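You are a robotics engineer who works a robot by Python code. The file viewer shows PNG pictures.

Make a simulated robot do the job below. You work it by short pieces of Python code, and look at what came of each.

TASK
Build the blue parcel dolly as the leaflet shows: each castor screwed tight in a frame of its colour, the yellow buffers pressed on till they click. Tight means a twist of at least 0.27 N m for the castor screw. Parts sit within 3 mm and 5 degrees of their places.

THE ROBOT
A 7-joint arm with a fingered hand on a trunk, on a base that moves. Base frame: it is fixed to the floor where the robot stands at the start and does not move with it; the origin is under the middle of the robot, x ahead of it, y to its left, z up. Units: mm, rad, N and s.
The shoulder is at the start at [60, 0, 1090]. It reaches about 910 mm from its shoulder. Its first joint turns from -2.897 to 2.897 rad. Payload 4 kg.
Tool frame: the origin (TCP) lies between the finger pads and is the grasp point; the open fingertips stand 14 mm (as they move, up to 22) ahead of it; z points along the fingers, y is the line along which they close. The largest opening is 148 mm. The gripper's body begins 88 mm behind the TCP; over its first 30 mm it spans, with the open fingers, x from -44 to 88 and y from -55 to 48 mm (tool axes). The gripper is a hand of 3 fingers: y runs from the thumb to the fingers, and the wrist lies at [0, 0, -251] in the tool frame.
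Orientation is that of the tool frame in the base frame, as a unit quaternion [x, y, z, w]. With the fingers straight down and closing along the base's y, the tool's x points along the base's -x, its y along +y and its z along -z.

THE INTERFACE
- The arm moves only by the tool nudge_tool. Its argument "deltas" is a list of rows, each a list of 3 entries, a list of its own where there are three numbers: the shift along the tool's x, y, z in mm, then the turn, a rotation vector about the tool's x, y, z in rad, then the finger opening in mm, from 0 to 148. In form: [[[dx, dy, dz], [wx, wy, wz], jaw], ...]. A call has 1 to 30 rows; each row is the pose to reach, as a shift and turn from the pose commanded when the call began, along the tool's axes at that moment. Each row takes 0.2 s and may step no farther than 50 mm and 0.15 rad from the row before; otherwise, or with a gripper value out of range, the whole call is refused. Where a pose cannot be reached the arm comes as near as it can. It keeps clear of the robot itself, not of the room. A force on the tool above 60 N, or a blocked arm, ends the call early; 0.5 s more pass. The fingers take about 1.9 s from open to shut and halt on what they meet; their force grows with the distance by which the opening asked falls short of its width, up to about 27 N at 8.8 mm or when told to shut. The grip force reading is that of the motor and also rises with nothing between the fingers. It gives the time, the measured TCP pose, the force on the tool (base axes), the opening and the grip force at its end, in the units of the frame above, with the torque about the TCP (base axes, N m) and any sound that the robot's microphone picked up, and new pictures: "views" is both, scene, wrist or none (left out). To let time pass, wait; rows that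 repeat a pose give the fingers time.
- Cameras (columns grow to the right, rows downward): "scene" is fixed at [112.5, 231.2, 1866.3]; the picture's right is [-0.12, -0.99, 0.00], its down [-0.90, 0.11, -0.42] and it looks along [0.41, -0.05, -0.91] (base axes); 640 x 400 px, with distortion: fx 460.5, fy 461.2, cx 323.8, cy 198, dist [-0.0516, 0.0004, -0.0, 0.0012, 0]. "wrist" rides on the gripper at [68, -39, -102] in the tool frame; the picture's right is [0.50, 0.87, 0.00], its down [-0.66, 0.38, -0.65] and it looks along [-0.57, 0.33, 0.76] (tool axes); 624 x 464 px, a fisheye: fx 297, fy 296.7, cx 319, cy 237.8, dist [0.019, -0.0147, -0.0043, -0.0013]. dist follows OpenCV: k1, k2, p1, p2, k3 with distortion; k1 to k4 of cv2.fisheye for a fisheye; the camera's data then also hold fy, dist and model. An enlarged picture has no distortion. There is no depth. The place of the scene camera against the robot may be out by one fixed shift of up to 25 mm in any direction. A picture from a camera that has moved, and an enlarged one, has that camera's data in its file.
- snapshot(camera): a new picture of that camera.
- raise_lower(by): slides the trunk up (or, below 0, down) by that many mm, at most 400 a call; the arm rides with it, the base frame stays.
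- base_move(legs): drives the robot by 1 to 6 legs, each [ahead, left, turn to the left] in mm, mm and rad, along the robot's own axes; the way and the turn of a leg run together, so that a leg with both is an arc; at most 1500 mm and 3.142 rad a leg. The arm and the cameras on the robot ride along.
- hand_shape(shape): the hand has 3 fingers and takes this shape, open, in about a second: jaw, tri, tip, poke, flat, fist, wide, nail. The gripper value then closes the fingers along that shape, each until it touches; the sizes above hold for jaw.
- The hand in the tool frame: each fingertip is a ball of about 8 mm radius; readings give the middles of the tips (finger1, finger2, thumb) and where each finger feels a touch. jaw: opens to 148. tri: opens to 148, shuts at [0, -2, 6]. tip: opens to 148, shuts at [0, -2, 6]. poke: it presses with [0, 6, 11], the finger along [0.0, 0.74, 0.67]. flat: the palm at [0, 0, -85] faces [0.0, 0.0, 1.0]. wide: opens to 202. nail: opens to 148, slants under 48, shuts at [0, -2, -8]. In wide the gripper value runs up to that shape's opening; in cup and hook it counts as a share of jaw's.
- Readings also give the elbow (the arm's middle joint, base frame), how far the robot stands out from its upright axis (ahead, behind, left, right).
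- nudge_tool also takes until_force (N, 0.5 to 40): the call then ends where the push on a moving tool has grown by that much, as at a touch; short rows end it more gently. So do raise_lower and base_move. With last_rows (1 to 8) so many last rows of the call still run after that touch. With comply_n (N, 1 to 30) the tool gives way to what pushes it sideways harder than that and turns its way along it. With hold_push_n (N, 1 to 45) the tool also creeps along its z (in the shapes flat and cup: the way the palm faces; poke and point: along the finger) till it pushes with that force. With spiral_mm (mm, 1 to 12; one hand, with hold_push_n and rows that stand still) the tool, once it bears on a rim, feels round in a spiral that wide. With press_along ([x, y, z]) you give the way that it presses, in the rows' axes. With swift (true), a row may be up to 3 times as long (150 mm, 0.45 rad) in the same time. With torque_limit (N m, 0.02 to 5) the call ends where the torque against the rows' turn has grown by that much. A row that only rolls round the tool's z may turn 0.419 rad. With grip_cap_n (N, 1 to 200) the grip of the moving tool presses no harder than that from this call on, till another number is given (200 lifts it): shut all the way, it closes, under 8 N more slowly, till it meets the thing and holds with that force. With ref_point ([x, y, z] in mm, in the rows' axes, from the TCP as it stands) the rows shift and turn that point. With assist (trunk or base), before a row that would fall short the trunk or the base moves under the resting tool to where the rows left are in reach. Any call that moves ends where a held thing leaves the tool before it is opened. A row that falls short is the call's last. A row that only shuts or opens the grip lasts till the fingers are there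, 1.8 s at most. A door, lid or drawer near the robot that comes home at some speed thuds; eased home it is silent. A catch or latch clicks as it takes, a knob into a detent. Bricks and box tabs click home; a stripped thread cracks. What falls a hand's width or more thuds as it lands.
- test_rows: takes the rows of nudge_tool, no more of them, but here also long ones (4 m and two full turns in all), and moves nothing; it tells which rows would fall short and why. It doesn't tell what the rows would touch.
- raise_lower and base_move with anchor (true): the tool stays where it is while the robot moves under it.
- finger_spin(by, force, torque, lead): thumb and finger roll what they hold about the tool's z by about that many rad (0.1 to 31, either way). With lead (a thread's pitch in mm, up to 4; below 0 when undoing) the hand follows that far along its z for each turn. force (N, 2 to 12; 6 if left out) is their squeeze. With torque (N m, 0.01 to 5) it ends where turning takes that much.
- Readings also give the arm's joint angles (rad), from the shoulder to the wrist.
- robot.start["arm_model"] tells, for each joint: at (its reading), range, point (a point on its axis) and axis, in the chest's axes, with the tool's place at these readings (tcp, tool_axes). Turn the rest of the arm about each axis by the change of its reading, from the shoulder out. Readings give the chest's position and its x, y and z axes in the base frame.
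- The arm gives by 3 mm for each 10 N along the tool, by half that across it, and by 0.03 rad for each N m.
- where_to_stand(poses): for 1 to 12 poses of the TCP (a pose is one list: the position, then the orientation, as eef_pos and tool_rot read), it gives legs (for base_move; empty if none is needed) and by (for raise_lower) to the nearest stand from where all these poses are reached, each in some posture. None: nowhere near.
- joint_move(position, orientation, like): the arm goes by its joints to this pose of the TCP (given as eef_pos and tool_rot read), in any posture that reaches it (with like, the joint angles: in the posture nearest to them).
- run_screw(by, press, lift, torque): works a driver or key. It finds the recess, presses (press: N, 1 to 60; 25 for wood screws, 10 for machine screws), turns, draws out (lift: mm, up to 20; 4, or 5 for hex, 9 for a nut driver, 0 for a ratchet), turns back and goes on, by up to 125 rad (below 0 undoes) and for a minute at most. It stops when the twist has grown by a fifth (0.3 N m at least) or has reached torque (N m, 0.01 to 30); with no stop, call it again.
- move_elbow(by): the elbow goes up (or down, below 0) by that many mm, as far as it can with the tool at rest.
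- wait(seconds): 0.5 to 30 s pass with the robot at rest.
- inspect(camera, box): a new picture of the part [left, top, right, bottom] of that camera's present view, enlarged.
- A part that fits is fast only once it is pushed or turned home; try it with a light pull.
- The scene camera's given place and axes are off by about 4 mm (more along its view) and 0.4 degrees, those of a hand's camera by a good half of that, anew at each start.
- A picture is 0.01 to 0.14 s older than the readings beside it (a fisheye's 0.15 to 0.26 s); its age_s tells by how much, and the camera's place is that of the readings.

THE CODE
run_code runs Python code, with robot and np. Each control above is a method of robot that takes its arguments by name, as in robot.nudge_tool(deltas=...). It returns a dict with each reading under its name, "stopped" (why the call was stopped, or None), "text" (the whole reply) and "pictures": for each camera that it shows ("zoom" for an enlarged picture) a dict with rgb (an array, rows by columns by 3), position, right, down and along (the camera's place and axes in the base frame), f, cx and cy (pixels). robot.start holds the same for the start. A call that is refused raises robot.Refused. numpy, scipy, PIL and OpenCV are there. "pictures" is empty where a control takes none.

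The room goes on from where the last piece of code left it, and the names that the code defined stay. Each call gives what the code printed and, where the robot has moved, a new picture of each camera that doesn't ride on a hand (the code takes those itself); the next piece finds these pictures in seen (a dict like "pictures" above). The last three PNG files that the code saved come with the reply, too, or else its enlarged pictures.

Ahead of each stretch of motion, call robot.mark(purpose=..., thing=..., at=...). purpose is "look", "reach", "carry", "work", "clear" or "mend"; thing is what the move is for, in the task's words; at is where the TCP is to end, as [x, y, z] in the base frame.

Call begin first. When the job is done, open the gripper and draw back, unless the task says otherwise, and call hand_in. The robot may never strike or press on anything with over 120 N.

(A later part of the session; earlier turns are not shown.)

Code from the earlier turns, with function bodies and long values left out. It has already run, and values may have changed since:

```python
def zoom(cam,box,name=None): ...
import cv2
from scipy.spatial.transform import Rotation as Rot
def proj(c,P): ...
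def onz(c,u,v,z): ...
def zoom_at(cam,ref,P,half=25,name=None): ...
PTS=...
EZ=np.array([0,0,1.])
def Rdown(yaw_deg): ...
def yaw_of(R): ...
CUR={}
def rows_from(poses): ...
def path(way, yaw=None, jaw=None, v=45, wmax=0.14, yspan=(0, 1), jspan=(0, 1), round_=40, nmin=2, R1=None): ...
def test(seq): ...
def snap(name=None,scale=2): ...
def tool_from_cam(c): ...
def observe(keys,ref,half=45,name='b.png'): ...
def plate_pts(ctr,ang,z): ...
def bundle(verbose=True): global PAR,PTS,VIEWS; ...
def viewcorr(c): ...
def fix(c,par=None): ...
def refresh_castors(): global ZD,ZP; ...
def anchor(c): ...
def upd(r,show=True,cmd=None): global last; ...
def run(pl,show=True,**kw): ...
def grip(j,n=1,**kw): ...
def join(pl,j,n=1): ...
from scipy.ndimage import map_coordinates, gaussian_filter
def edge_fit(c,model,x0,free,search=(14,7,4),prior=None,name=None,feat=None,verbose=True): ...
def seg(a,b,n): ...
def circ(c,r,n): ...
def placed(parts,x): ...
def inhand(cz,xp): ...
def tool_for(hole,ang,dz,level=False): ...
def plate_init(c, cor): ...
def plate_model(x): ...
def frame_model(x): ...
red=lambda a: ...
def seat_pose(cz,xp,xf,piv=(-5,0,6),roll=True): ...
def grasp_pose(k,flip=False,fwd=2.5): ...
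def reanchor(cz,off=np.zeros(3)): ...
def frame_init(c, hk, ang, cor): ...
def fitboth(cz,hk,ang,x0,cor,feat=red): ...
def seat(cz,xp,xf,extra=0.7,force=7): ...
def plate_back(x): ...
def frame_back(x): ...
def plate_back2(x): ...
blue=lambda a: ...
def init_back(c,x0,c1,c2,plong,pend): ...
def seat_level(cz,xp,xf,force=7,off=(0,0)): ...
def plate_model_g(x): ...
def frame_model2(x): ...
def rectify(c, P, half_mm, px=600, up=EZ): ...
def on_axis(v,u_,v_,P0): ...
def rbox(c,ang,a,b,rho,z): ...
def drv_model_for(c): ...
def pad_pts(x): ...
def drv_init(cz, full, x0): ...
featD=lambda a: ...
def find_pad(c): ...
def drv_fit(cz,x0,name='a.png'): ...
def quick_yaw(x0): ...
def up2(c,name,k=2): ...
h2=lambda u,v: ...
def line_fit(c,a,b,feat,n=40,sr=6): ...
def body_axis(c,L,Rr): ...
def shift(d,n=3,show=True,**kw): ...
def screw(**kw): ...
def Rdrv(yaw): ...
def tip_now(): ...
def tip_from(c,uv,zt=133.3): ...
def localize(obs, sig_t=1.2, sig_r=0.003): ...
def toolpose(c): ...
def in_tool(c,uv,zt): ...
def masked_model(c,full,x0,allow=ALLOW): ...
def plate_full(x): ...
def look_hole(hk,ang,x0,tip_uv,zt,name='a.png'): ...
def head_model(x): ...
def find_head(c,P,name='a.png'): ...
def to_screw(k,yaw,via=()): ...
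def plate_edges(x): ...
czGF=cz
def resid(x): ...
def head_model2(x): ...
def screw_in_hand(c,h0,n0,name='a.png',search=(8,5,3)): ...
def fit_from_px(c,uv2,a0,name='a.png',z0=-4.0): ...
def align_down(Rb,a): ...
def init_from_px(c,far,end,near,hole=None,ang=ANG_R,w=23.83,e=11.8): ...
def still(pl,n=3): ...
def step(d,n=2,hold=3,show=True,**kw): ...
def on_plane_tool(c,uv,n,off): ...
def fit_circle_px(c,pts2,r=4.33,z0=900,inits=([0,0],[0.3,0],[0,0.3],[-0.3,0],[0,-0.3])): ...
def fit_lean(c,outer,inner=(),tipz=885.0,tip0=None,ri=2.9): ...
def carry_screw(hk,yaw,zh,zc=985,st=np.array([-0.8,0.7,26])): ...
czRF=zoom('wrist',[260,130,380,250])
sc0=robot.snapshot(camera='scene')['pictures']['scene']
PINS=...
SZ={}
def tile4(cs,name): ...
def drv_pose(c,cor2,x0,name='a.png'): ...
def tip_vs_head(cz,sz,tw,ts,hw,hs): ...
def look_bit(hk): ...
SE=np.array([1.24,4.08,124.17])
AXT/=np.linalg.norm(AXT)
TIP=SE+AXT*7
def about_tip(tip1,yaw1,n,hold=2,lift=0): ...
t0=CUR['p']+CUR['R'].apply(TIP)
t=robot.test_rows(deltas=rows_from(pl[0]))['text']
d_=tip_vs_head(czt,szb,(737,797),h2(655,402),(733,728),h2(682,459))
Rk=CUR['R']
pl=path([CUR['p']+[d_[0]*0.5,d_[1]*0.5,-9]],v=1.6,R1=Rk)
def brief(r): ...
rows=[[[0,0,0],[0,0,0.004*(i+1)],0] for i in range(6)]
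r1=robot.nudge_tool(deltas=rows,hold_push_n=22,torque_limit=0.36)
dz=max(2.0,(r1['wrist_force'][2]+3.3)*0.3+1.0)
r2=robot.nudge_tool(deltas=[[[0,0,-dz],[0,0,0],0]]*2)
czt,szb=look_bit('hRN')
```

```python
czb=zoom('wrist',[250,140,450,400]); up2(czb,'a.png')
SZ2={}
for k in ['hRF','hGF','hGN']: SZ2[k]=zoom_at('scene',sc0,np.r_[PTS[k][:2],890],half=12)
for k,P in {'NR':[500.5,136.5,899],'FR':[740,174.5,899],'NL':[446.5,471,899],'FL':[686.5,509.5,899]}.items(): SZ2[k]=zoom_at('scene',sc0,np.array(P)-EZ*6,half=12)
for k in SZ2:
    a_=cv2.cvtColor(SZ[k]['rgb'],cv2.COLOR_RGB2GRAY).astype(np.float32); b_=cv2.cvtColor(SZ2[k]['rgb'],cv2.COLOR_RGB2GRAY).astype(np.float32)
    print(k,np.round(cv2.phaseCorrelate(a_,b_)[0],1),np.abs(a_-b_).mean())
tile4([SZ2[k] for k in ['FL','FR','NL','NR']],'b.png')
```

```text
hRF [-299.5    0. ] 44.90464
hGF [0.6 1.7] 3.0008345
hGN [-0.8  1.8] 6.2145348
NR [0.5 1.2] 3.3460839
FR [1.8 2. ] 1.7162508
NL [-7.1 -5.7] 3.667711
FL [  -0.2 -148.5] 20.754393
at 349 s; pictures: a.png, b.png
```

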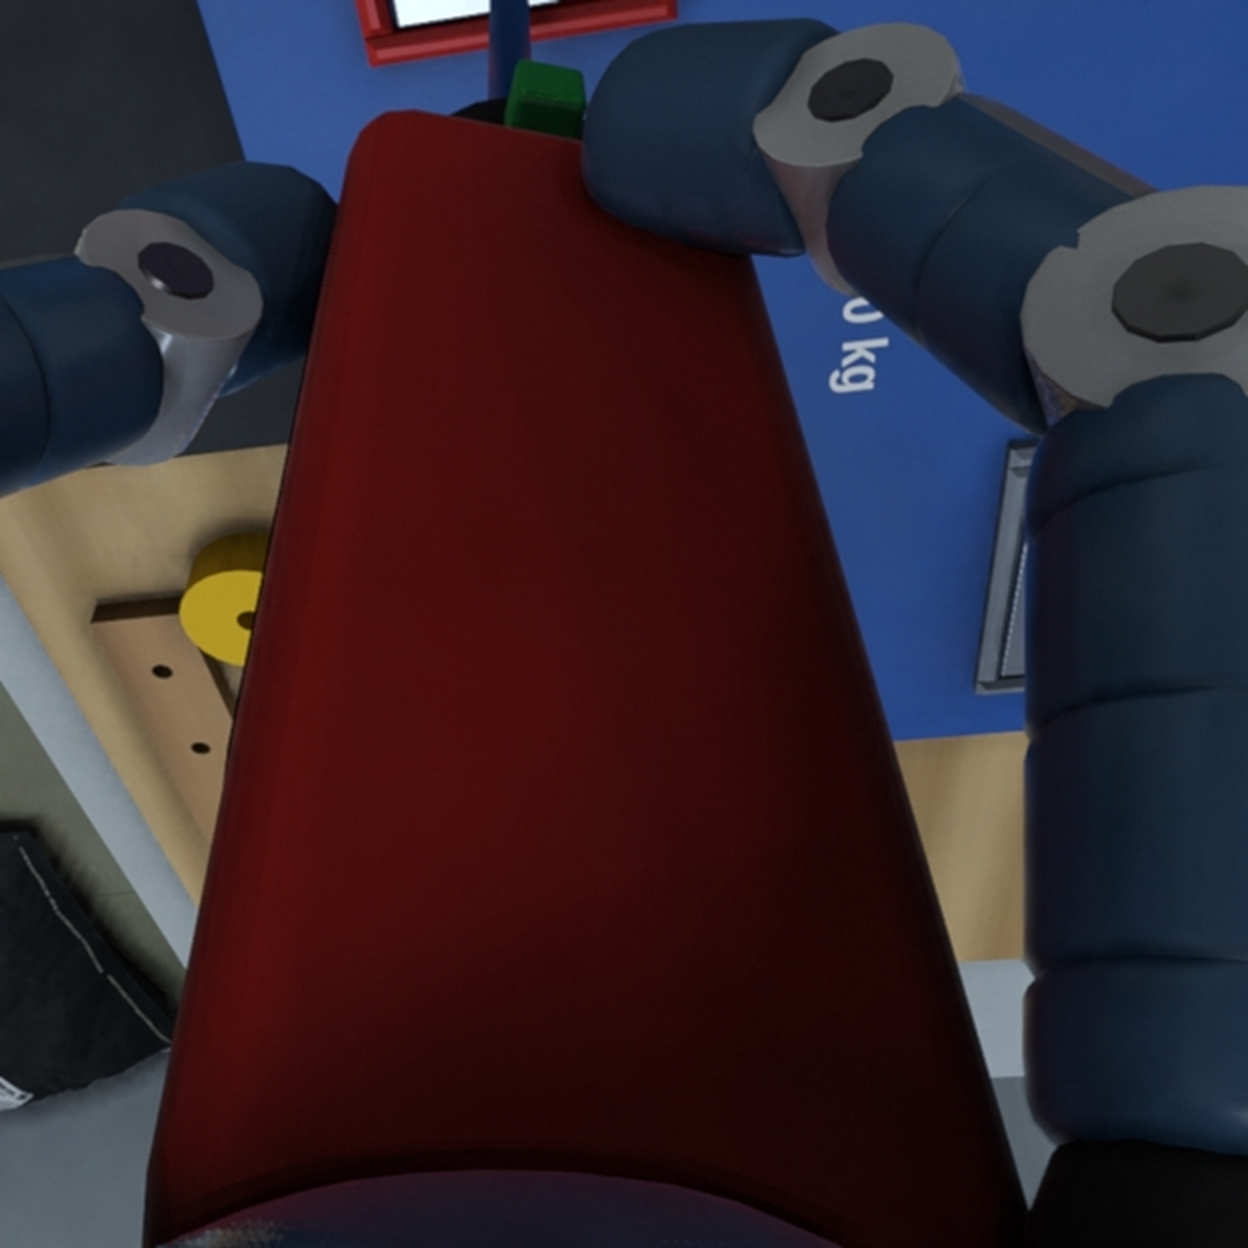

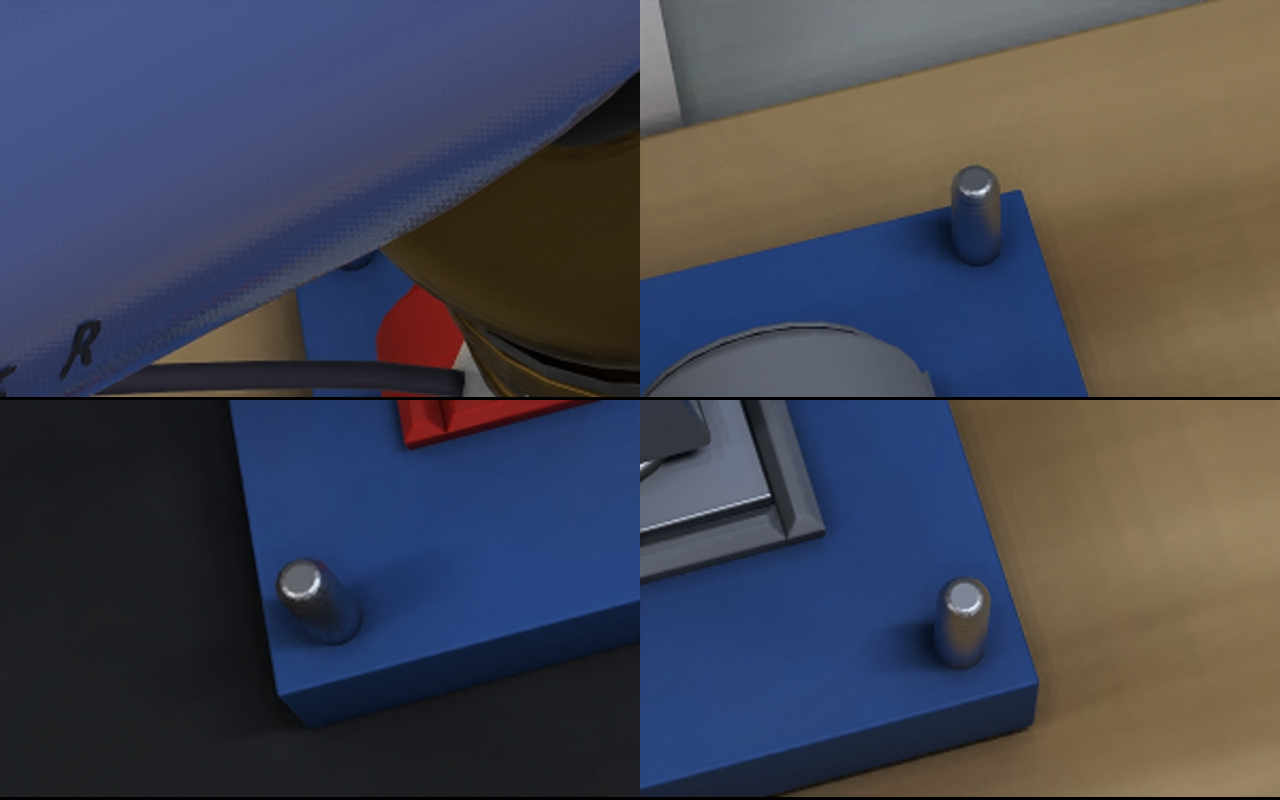

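```python
r1=robot.nudge_tool(deltas=[[[0,0,0],[0,0,0],0]]*3,hold_push_n=22); brief(r1)
rows=[[[0,0,0],[0,0,0.03*(i+1)],0] for i in range(12)]
r2=robot.nudge_tool(deltas=rows,hold_push_n=22,torque_limit=0.3,ref_point=[4.0,4.0,131.0]); brief(r2); print(r2['stopped'])
upd(r2,False); print(CUR['yaw'])
czt,szb=look_bit('hRN')
```

```text
{'clock': 350.0, 'eef_pos': [510.0, 387.9, 1016.9], 'wrist_force': [-2.7, -1.2, 22.7], 'wrist_torque': [-0.03, 0.23, 0.02], 'opening': 41.6, 'fingertips': [[30.2, 3.8, 3.8], [-20.8, 14.4, 3.8], [0.3, -22.8, 3.6]]} 
   ['mean force: [-2.04, -0.61, 14.28]']
{'clock': 351.4, 'eef_pos': [510.8, 386.7, 1017.4], 'wrist_force': [-0.2, -1.1, -0.2], 'wrist_torque': [0.03, 0.17, 0.09], 'opening': 40.8, 'fingertips': [[31.5, 1.6, 3.5], [-19.0, 16.6, 3.7], [0.1, -21.7, 2.4]]} 
   ['stopped in row 2: the torque grew by the amount asked; the commanded pose is now the measured one']
stopped in row 2: the torque grew by the amount asked; the commanded pose is now the measured one
-123.37959505452586
at 351 s; pictures: scene, c.png, b.png
```

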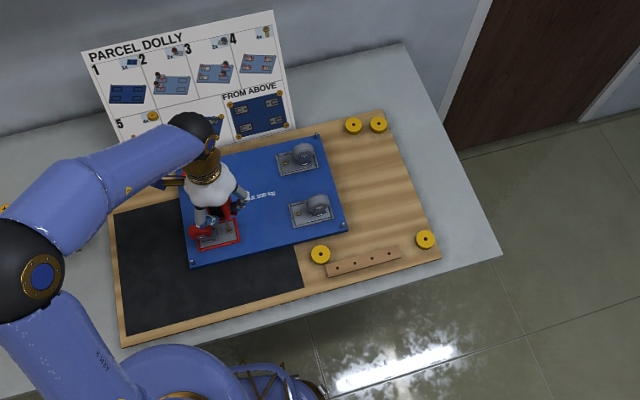

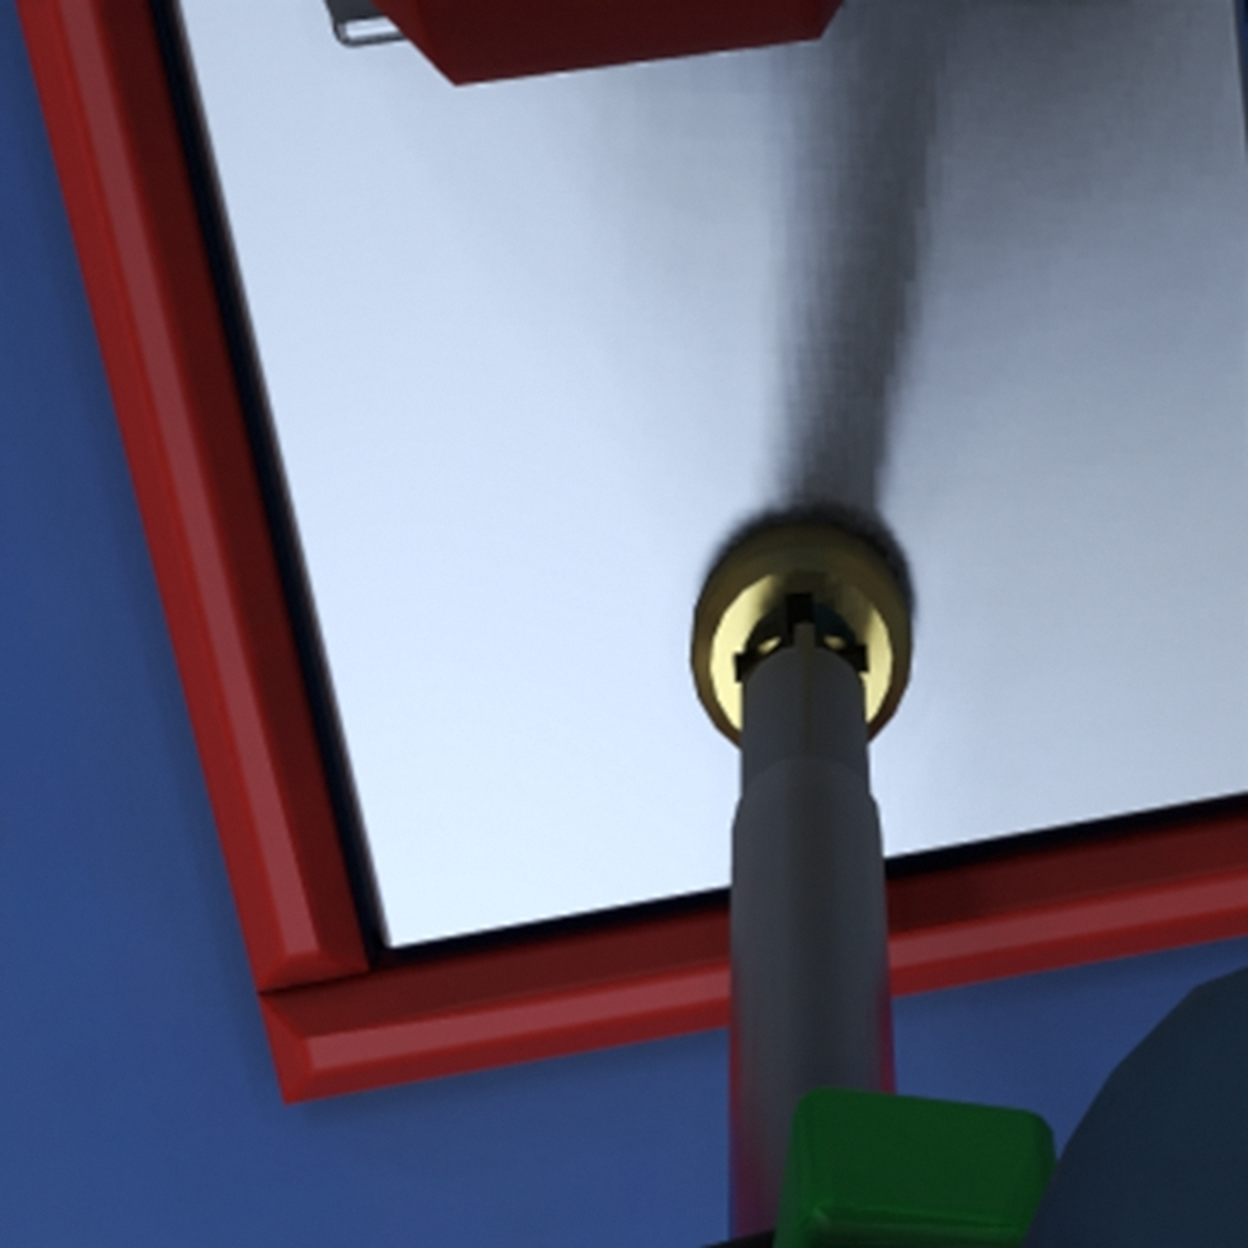

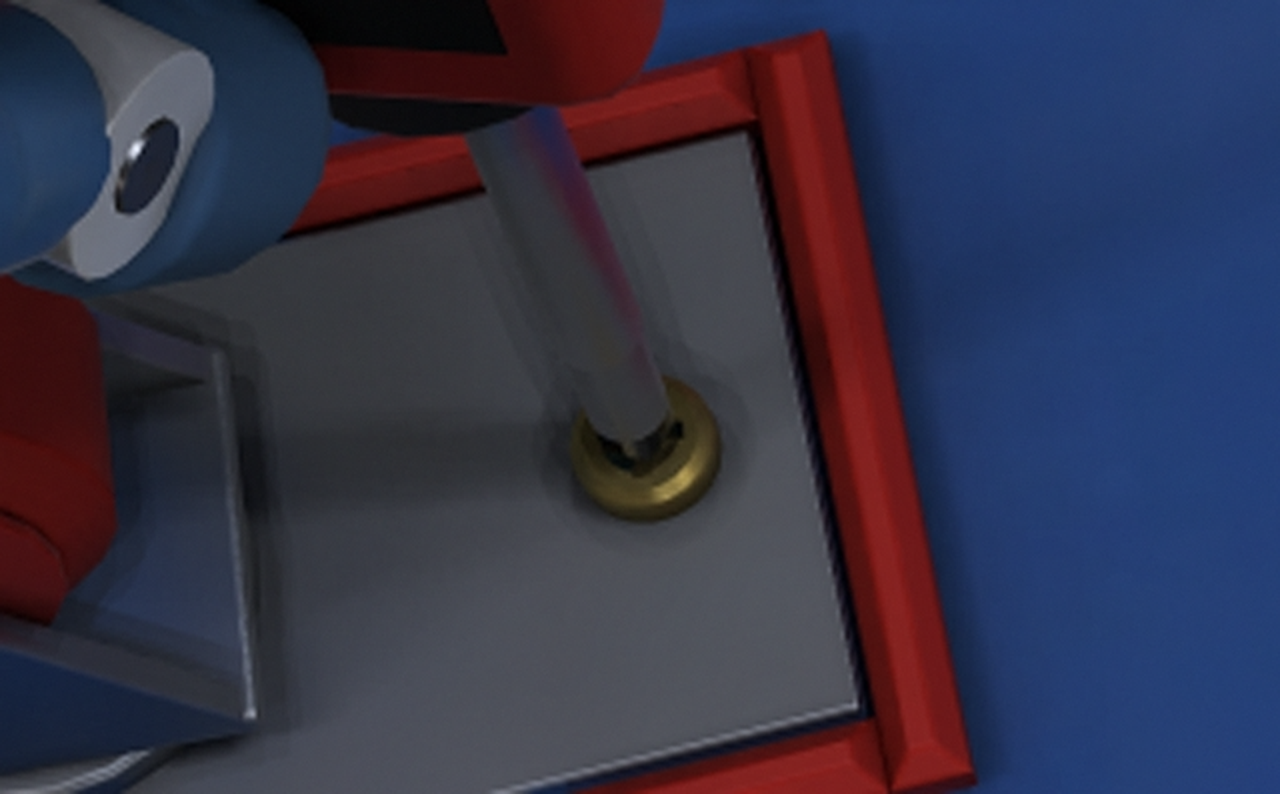

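```python
czb=zoom('wrist',[250,140,450,400]); up2(czb,'a.png')
p,R=tool_from_cam(czt)
SEn=in_tool(czt,h2(805,706),123.5); print('shaft end',SEn)
wv=snap('c.png')
SZ2['hGF']=zoom_at('scene',sc0,np.r_[PTS['hGF'][:2],890],half=12); SZ2['hGN']=zoom_at('scene',sc0,np.r_[PTS['hGN'][:2],890],half=12)
for k,P in {'NR':[500.5,136.5,899],'FR':[740,174.5,899],'NL':[446.5,471,899]}.items(): SZ2[k]=zoom_at('scene',sc0,np.array(P)-EZ*6,half=12)
PIX={'hRF':(324,199),'hGF':(328,207),'hRN':(327,204),'hGN':(328,204),'FL':(314,194),'FR':(332,179),'NL':(307,183),'NR':(328,190)}
P0={k:(PINS[k].copy() if k in PINS else np.r_[PTS[k][:2],891]) for k in PIX}
BOXP={'NR':np.array([500.5,136.5,893]),'FR':np.array([740,174.5,893]),'NL':np.array([446.5,471,893]),'FL':np.array([686.5,509.5,893])}
def deck_now(keys=('NR','FR','NL','FL')):
    A=[];B=[]
    for k in keys:
        c=zoom_at('scene',sc0,BOXP[k],half=12); u,v=PIX[k]
        T=SZ[k]['rgb'][v-24:v+40,u-26:u+30]; m=cv2.matchTemplate(c['rgb'],T,cv2.TM_CCOEFF_NORMED); _,mx,_,loc=cv2.minMaxLoc(m)
        if mx>0.8:
            a=onz(fix(SZ[k]),u,v,P0[k][2]); b=onz(fix(c),loc[0]+26,loc[1]+24,P0[k][2]); A.append(a[:2]); B.append(b[:2])
        print(k,round(mx,2),(loc[0]+26-u,loc[1]+24-v),end='; ')
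    A=np.array(A);B=np.array(B); a=A-A.mean(0); b=B-B.mean(0); ang=np.arctan2((a[:,0]*b[:,1]-a[:,1]*b[:,0]).sum(),(a*b).sum())
    Rm=np.array([[np.cos(ang),-np.sin(ang)],[np.sin(ang),np.cos(ang)]]); print('deck turned',np.degrees(ang).round(2))
    return {k:np.r_[Rm@(P0[k][:2]-A.mean(0))+B.mean(0),P0[k][2]] for k in P0},np.degrees(ang)
NOW,dang=deck_now(); print(NOW)
```

```text
shaft end [  6.88   5.12 123.5 ]
NR 0.99 (-19, 24); FR 0.99 (14, 12); NL 0.98 (-31, -23); FL 0.54 (26, 21); deck turned -1.25
{'hRF': array([650.71, 411.74, 891.  ]), 'hGF': array([672.35, 255.3 , 891.  ]), 'hRN': array([515.88, 393.5 , 891.  ]), 'hGN': array([537.48, 236.77, 891.  ]), 'FL': array([690.69, 509.22, 900.22]), 'FR': array([737.43, 172.09, 898.78]), 'NL': array([450.98, 476.23, 900.04]), 'NR': array([497.24, 139.42, 899.62])}
at 351 s; pictures: a.png, c.png
```

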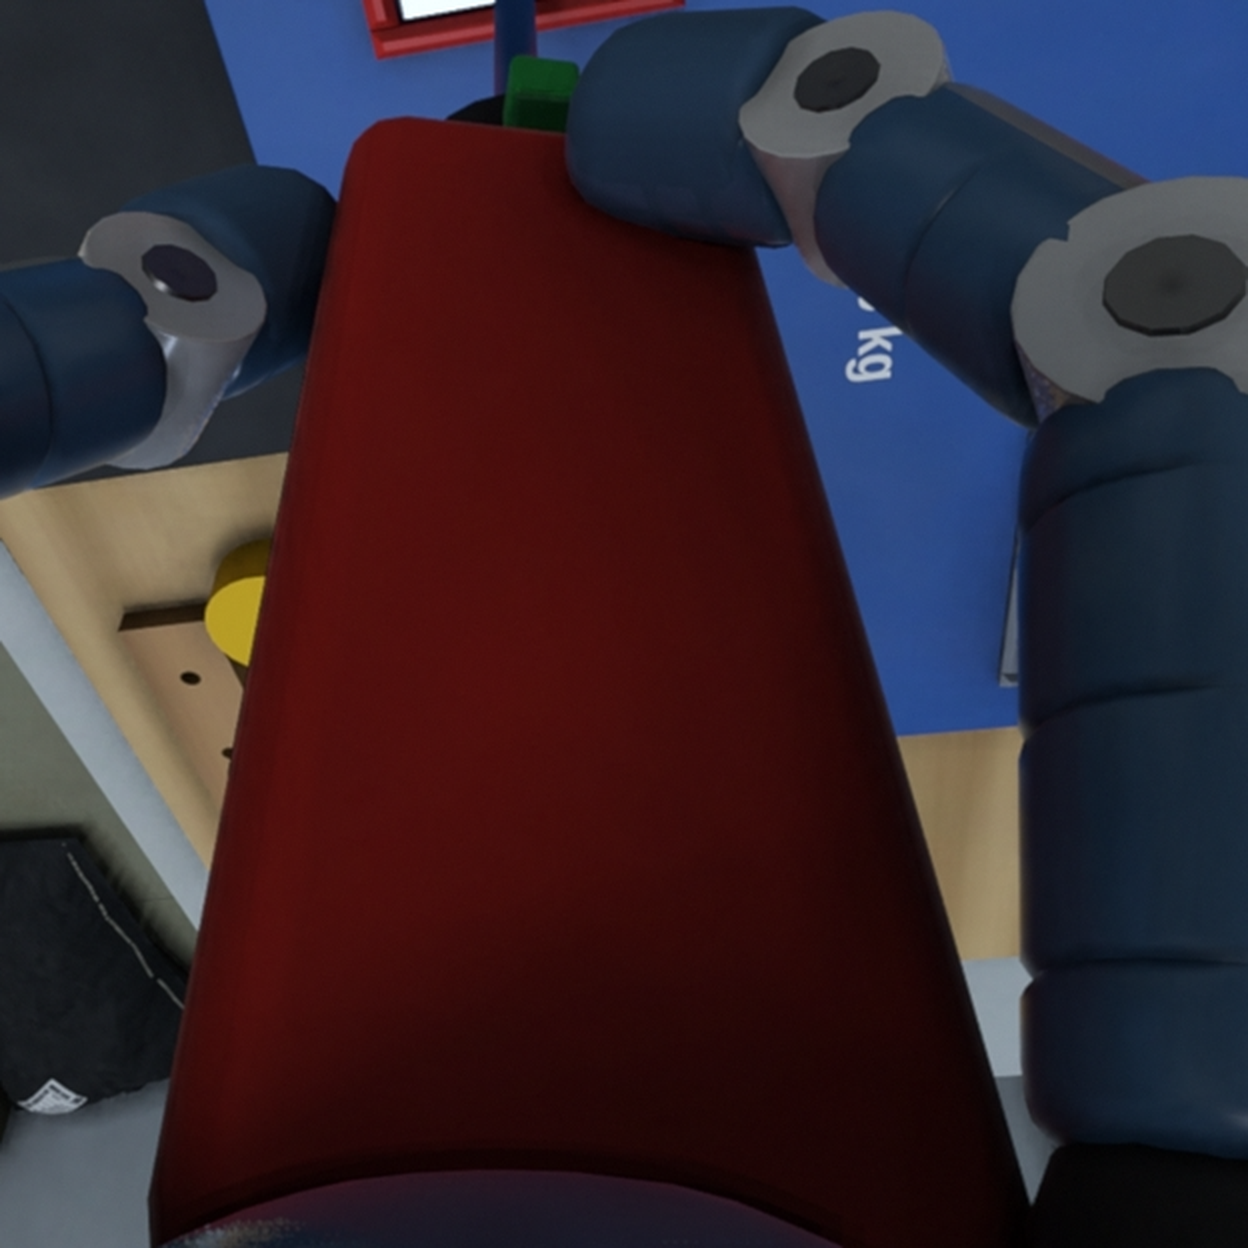

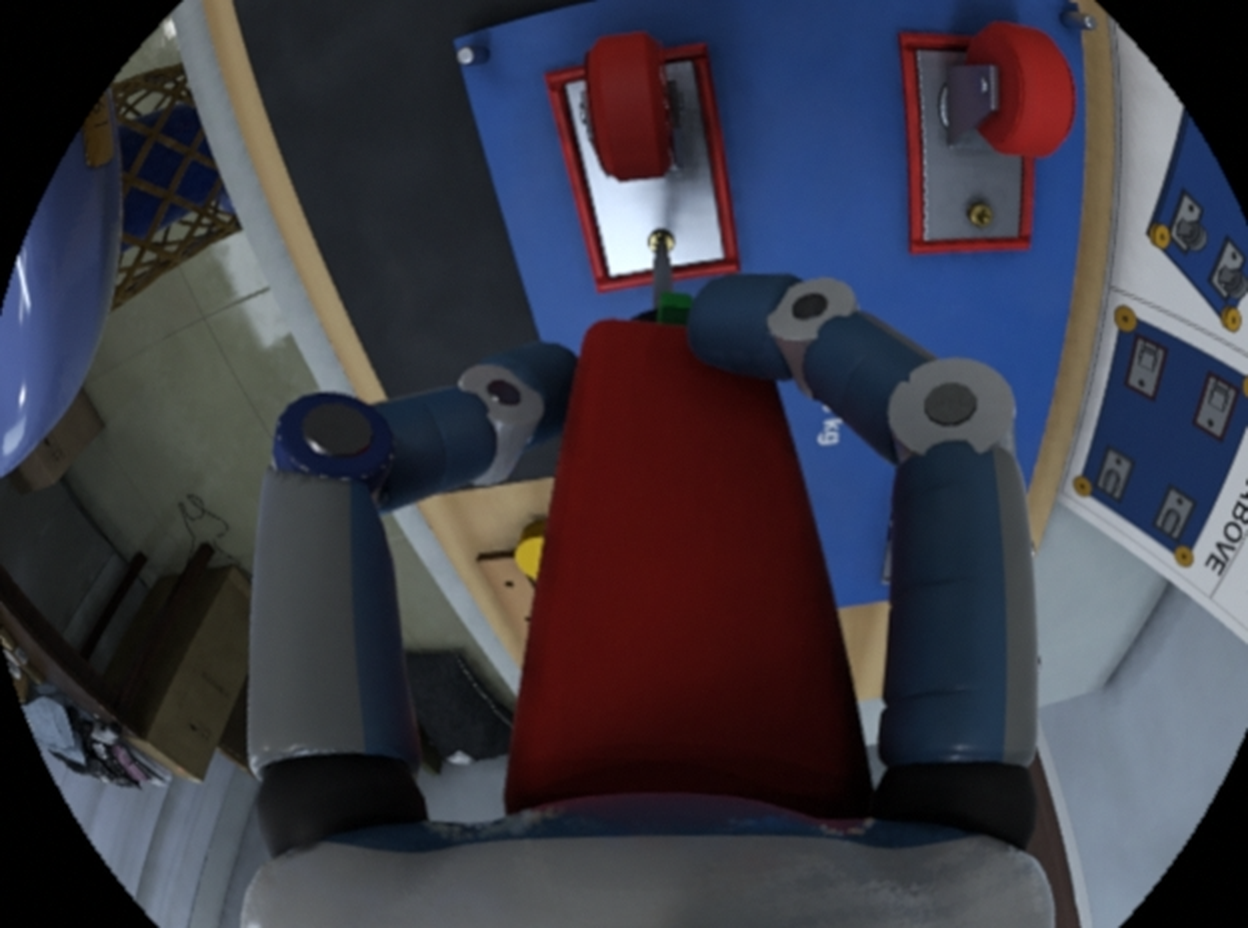

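```python
ax_b,nL,nR=body_axis(czb,[h2(315,330),h2(160,1150)],[h2(762,280),h2(1010,1160)]); print('axis base',ax_b,'tool',R.inv().apply(ax_b))
def cross_angle(c,P,name=None,rr=(2.3,3.3)):
    # polar profile of the head's top; the four slots are the dark lobes
    cc=fix(c); g=cv2.cvtColor(c['rgb'],cv2.COLOR_RGB2GRAY).astype(float); a=np.radians(np.arange(0,360,2.)); prof=[]
    for r_ in np.linspace(*rr,5):
        uv=proj(cc,P+r_*np.c_[np.cos(a),np.sin(a),0*a]); prof.append(map_coordinates(g,[uv[:,1],uv[:,0]],order=1))
    pr=np.mean(prof,0); z=-(pr*np.exp(4j*a)).sum(); return np.degrees(np.angle(z))/4,abs(z)/pr.sum()
for k in ['hRF','hGF','hRN','hGN']:
    print(k,cross_angle(SZ[k],onz(fix(SZ[k]),*PIX[k],891)))
print('RN now (wrist)',np.degrees(np.arctan2(*(onz(fix(czt),*h2(866,657),887)-onz(fix(czt),*h2(737,667),887))[1::-1])),'tool yaw',CUR['yaw'])
print('RF (wrist, before)',np.degrees(np.arctan2(*(onz(fix(czRF),*h2(688,637),892)-onz(fix(czRF),*h2(580,685),892))[1::-1])))
print('GF (wrist, before)',np.degrees(np.arctan2(*(onz(fix(czGF),*h2(686,773),896)-onz(fix(czGF),*h2(575,719),896))[1::-1])))
```

```text
axis base [-0.02  0.03 -1.  ] tool [0.02 0.01 1.  ]
hRF (np.float64(5.564126068315471), np.float64(0.1965738851382774))
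hGF (np.float64(7.612659743361902), np.float64(0.1465723774009583))
hRN (np.float64(0.09210841005835772), np.float64(0.18333296724143472))
hGN (np.float64(-19.425361157843742), np.float64(0.1807268059300832))
RN now (wrist) 1.6940597590891775 tool yaw -123.37959505452586
RF (wrist, before) -83.81104732865043
GF (wrist, before) -81.16548519909328
at 351 s; pictures: none, as the robot has not moved
```

```python
AXT=np.array([0.021,0.007,1.0]); AXT/=np.linalg.norm(AXT); TIP=SEn+AXT*7
def to_bit(hk,yaw,zc=1050,h=5.5,vias=()):
    R1=Rdrv(yaw); g=NOW[hk]+EZ*h-R1.apply(TIP); p0=CUR['p'].copy(); R0=CUR['R']
    pre=[(p0+EZ*dz,R0,0) for dz in (3,9)]
    CUR['p']=p0+EZ*9
    pl=path([np.r_[p0[:2],zc]]+list(vias)+[np.r_[g[:2],zc],g],yaw=yaw,R1=R1,round_=20,v=32)
    CUR['p']=p0
    pl=still((pre+pl[0],pl[1],pl[2]),3)
    t=robot.test_rows(deltas=rows_from(pl[0][:30]))['text']; assert t.startswith('every'),t
    robot.mark(purpose='work',thing='castor screw',at=[float(a) for a in g-EZ*12])
    return run(pl)
r=to_bit('hRF',-120.4)
czt,szb=look_bit('hRF')
```

```text
clock: 354.0
eef_pos: [644.7, 410.9, 1026.0]
wrist_force: [0.7, -0.3, -2.9]
mean force: [0.29, -0.07, -3.31]
wrist_torque: [-0.03, 0.05, 0.02]
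opening: 40.6
grasp_force: 26.9
fingertips: [[28.0, 4.8, 4.2], [-21.9, 14.2, 5.5], [0.1, -21.7, 2.4]]
touch: [[24.8, 5.5, 3.8], [-17.8, 13.9, 4.2], [1.0, -16.8, 2.9]]
joint angles: [-0.229, 0.757, -0.569, 1.346, 0.394, 1.166, 0.162]
yaw meas -120.82 tilt [-0.77 -0.96] meas-cmd [-0.17  0.7  -1.15] stopped None
at 354 s; pictures: scene, c.png, b.png
```

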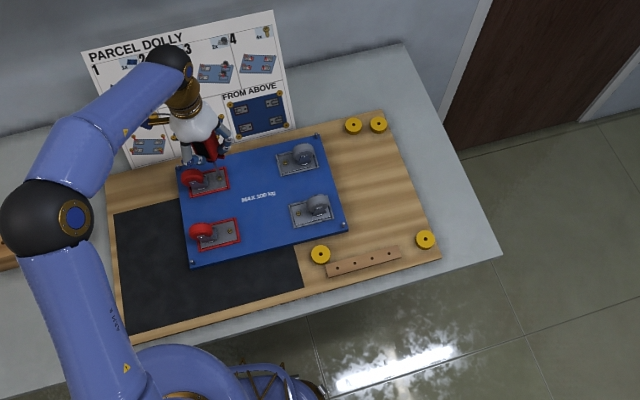

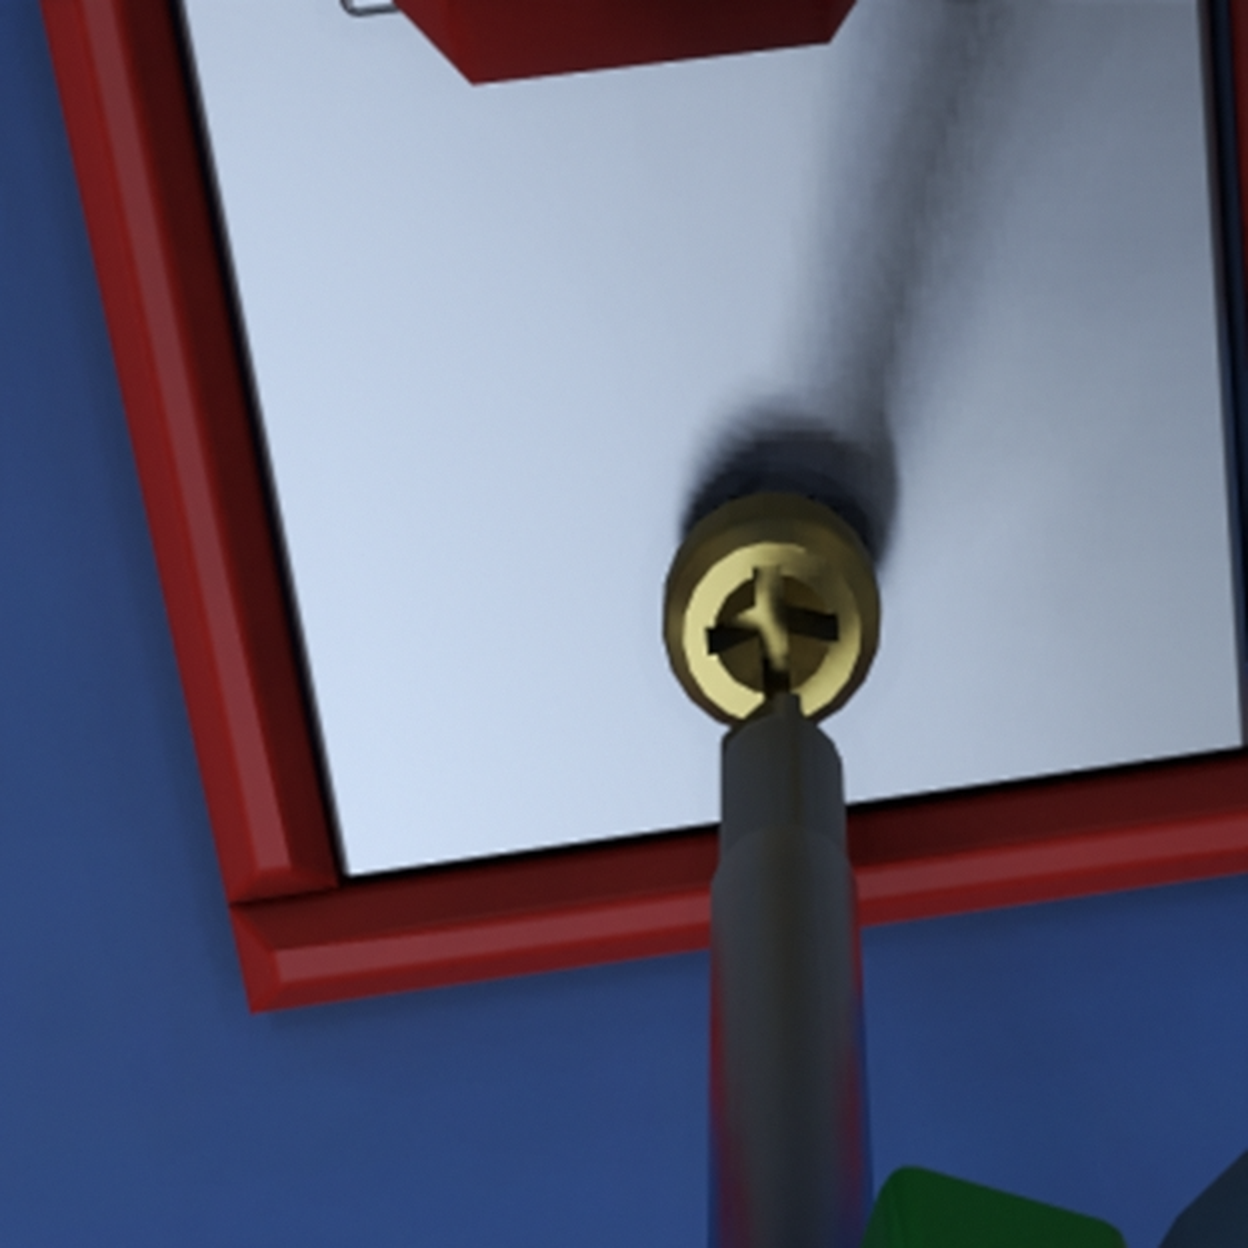

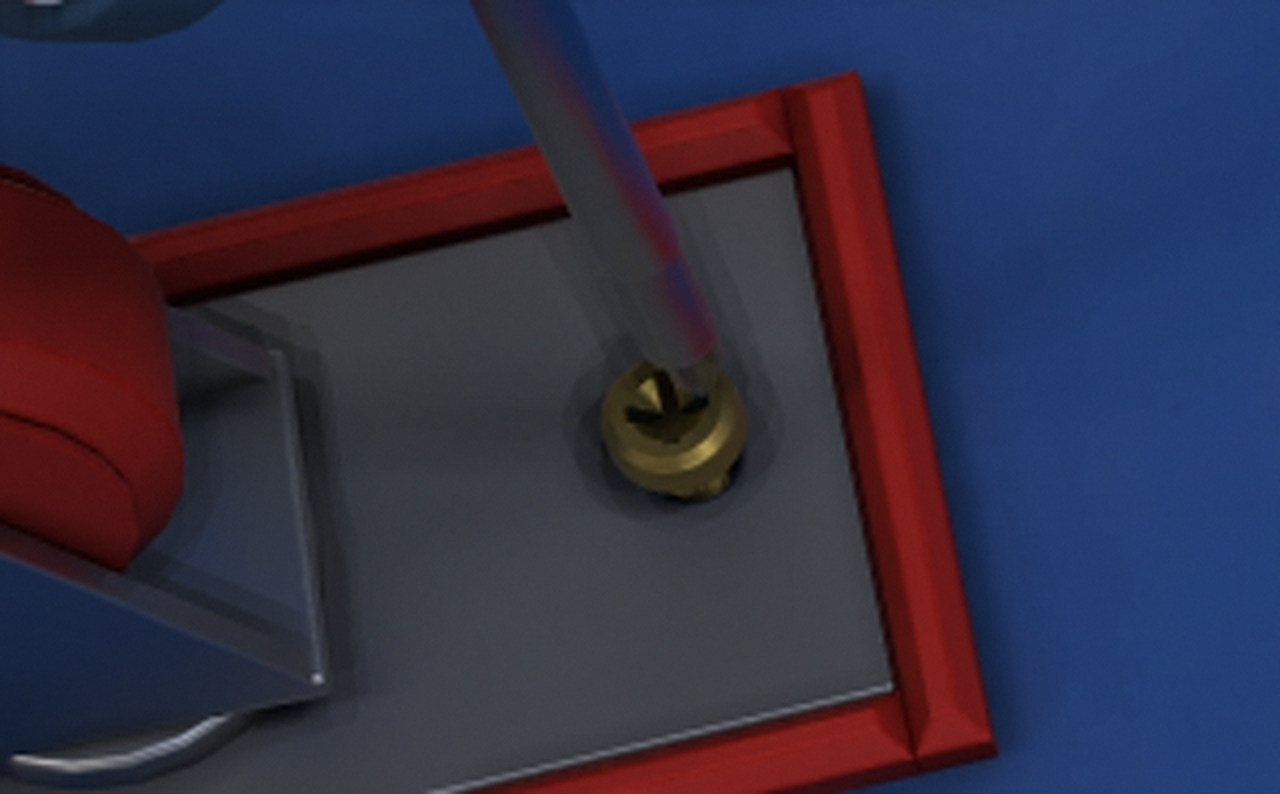

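```python
d_=tip_vs_head(czt,szb,(782,772),h2(678,328),(772,633),h2(667,407))
SEn=in_tool(czt,h2(782,772),123.5); print(SEn)
AXT=np.array([0.005,0.017,1.0]); AXT/=np.linalg.norm(AXT); TIP=SEn+AXT*7
t0=CUR['p']+CUR['R'].apply(TIP)
pl=about_tip(t0+[d_[0],d_[1],d_[2]+7+2.0],CUR['yaw']+14,4,hold=3)
r=run(pl)
czt,szb=look_bit('hRF')
```

```text
tip [651.11 408.59 901.55] [0.07, 0.07] tool [  3.39   6.06 124.47] head [650.54 411.55 890.58] [0.2, 0.2] head-tip [ -0.57   2.95 -10.97]
[  3.69   5.79 123.5 ]
clock: 355.5
eef_pos: [644.7, 410.3, 1023.0]
wrist_force: [0.2, -0.5, -2.9]
mean force: [-0.09, 0.27, -3.35]
wrist_torque: [-0.04, 0.03, 0.01]
opening: 40.7
grasp_force: 27.0
fingertips: [[29.2, 3.6, 4.8], [-21.2, 16.3, 4.0], [-0.1, -21.6, 3.4]]
touch: [[25.5, 4.7, 4.5], [-17.1, 14.0, 4.4], [1.1, -17.2, 3.4]]
joint angles: [-0.182, 0.744, -0.503, 1.347, 0.363, 1.155, -0.07]
yaw meas -106.67 tilt [-0.73  0.03] meas-cmd [-0.    0.73 -2.19] stopped None
at 356 s; pictures: scene, c.png, b.png
```

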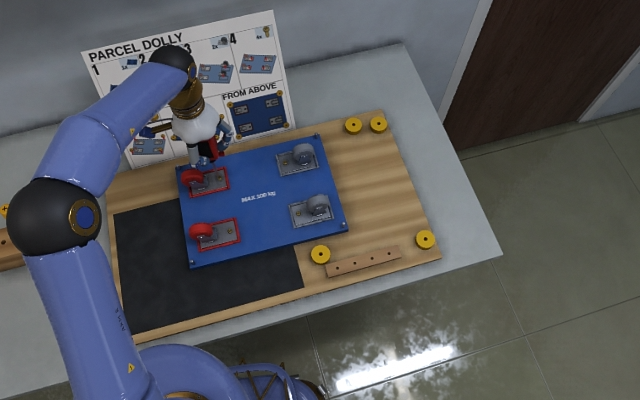

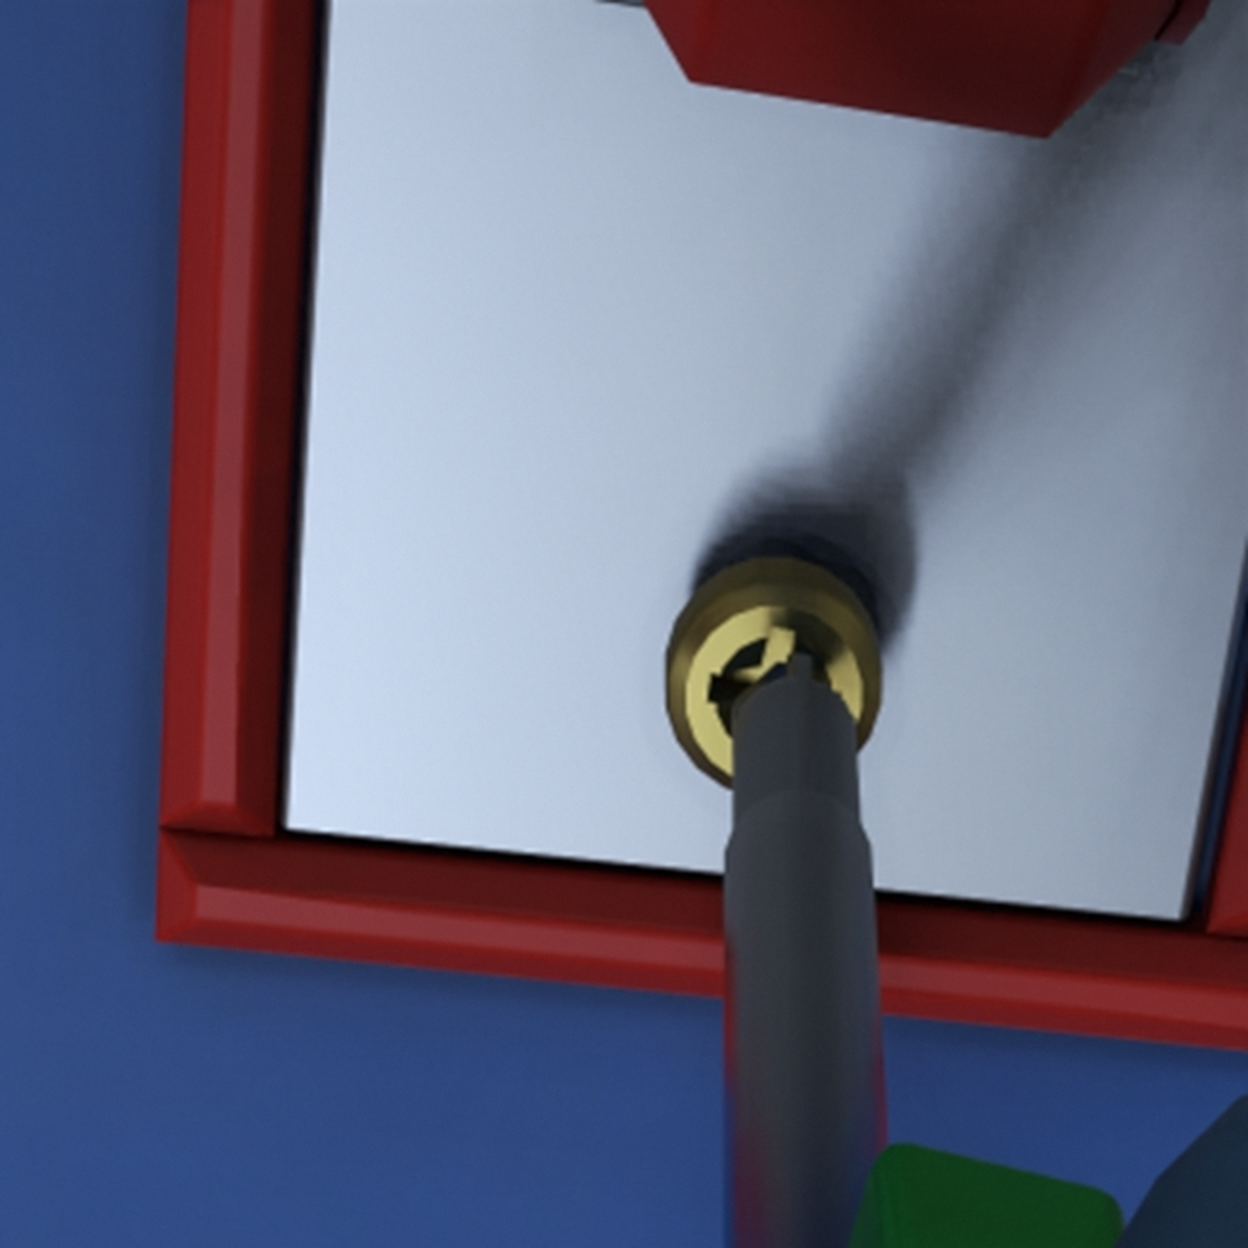

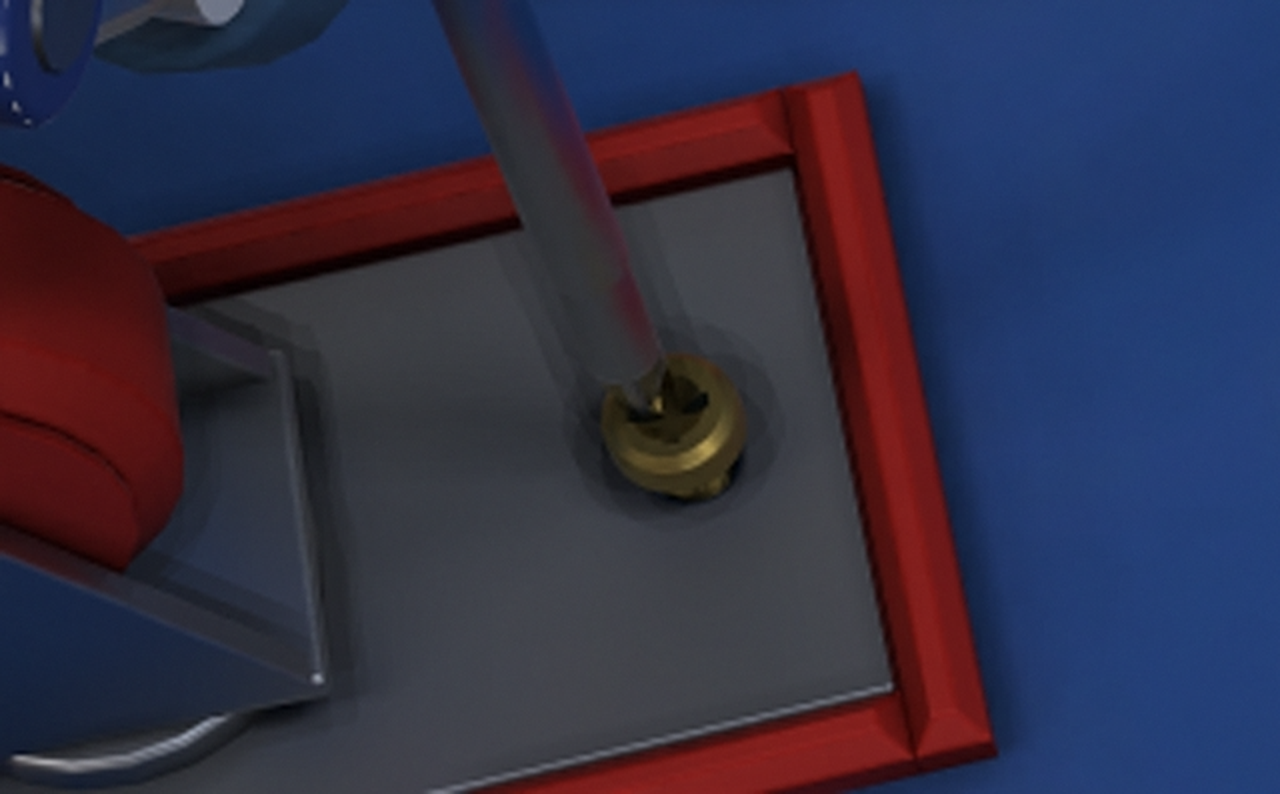

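```python
d_=tip_vs_head(czt,szb,(794,732),h2(625,348),(774,695),h2(667,407))
def seat_bit(d,depth=8):
    Rk=CUR['R']; p0=CUR['p'].copy(); q=p0+[d[0],d[1],0]
    poses=[(p0+(q-p0)*0.7,Rk,0),(q-EZ*0.3,Rk,0)]+[(q-EZ*z_,Rk,0) for z_ in np.arange(1.3,depth+0.1,1.2)]
    r=run((poses,CUR['yaw'],0),until_force=3); CUR['R']=Rk; return r
r=seat_bit(d_)
czt,szb=look_bit('hRF')
```

```text
tip [651.04 413.33 899.01] [0.31, 0.31] tool [  5.03   5.89 124.95] head [650.51 411.93 889.95] [0.23, 0.23] head-tip [-0.53 -1.4  -9.05]
clock: 357.2
eef_pos: [645.2, 407.2, 1021.7]
wrist_force: [0.4, -0.3, -0.9]
wrist_torque: [-0.08, 0.09, 0.0]
opening: 40.6
grasp_force: 27.2
fingertips: [[29.2, 3.6, 4.8], [-21.2, 16.3, 4.0], [-0.1, -21.6, 3.4]]
touch: [[24.1, 5.9, 3.6], [-17.1, 13.7, 4.1], [1.3, -17.6, 3.0]]
joint angles: [-0.178, 0.75, -0.503, 1.346, 0.363, 1.152, -0.07]
stopped in row 6: the force on the tool changed by as much as was asked; the commanded pose now lies on the row's line, as far along as the tool got
yaw meas -106.67 tilt [-0.83 -0.04] meas-cmd [ 1.03 -0.97  3.81] stopped stopped in row 6: the force on the tool changed by as much as was asked; the commanded pose now lies on the row's line, as far along as the tool got
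at 357 s; pictures: scene, c.png, b.png
```

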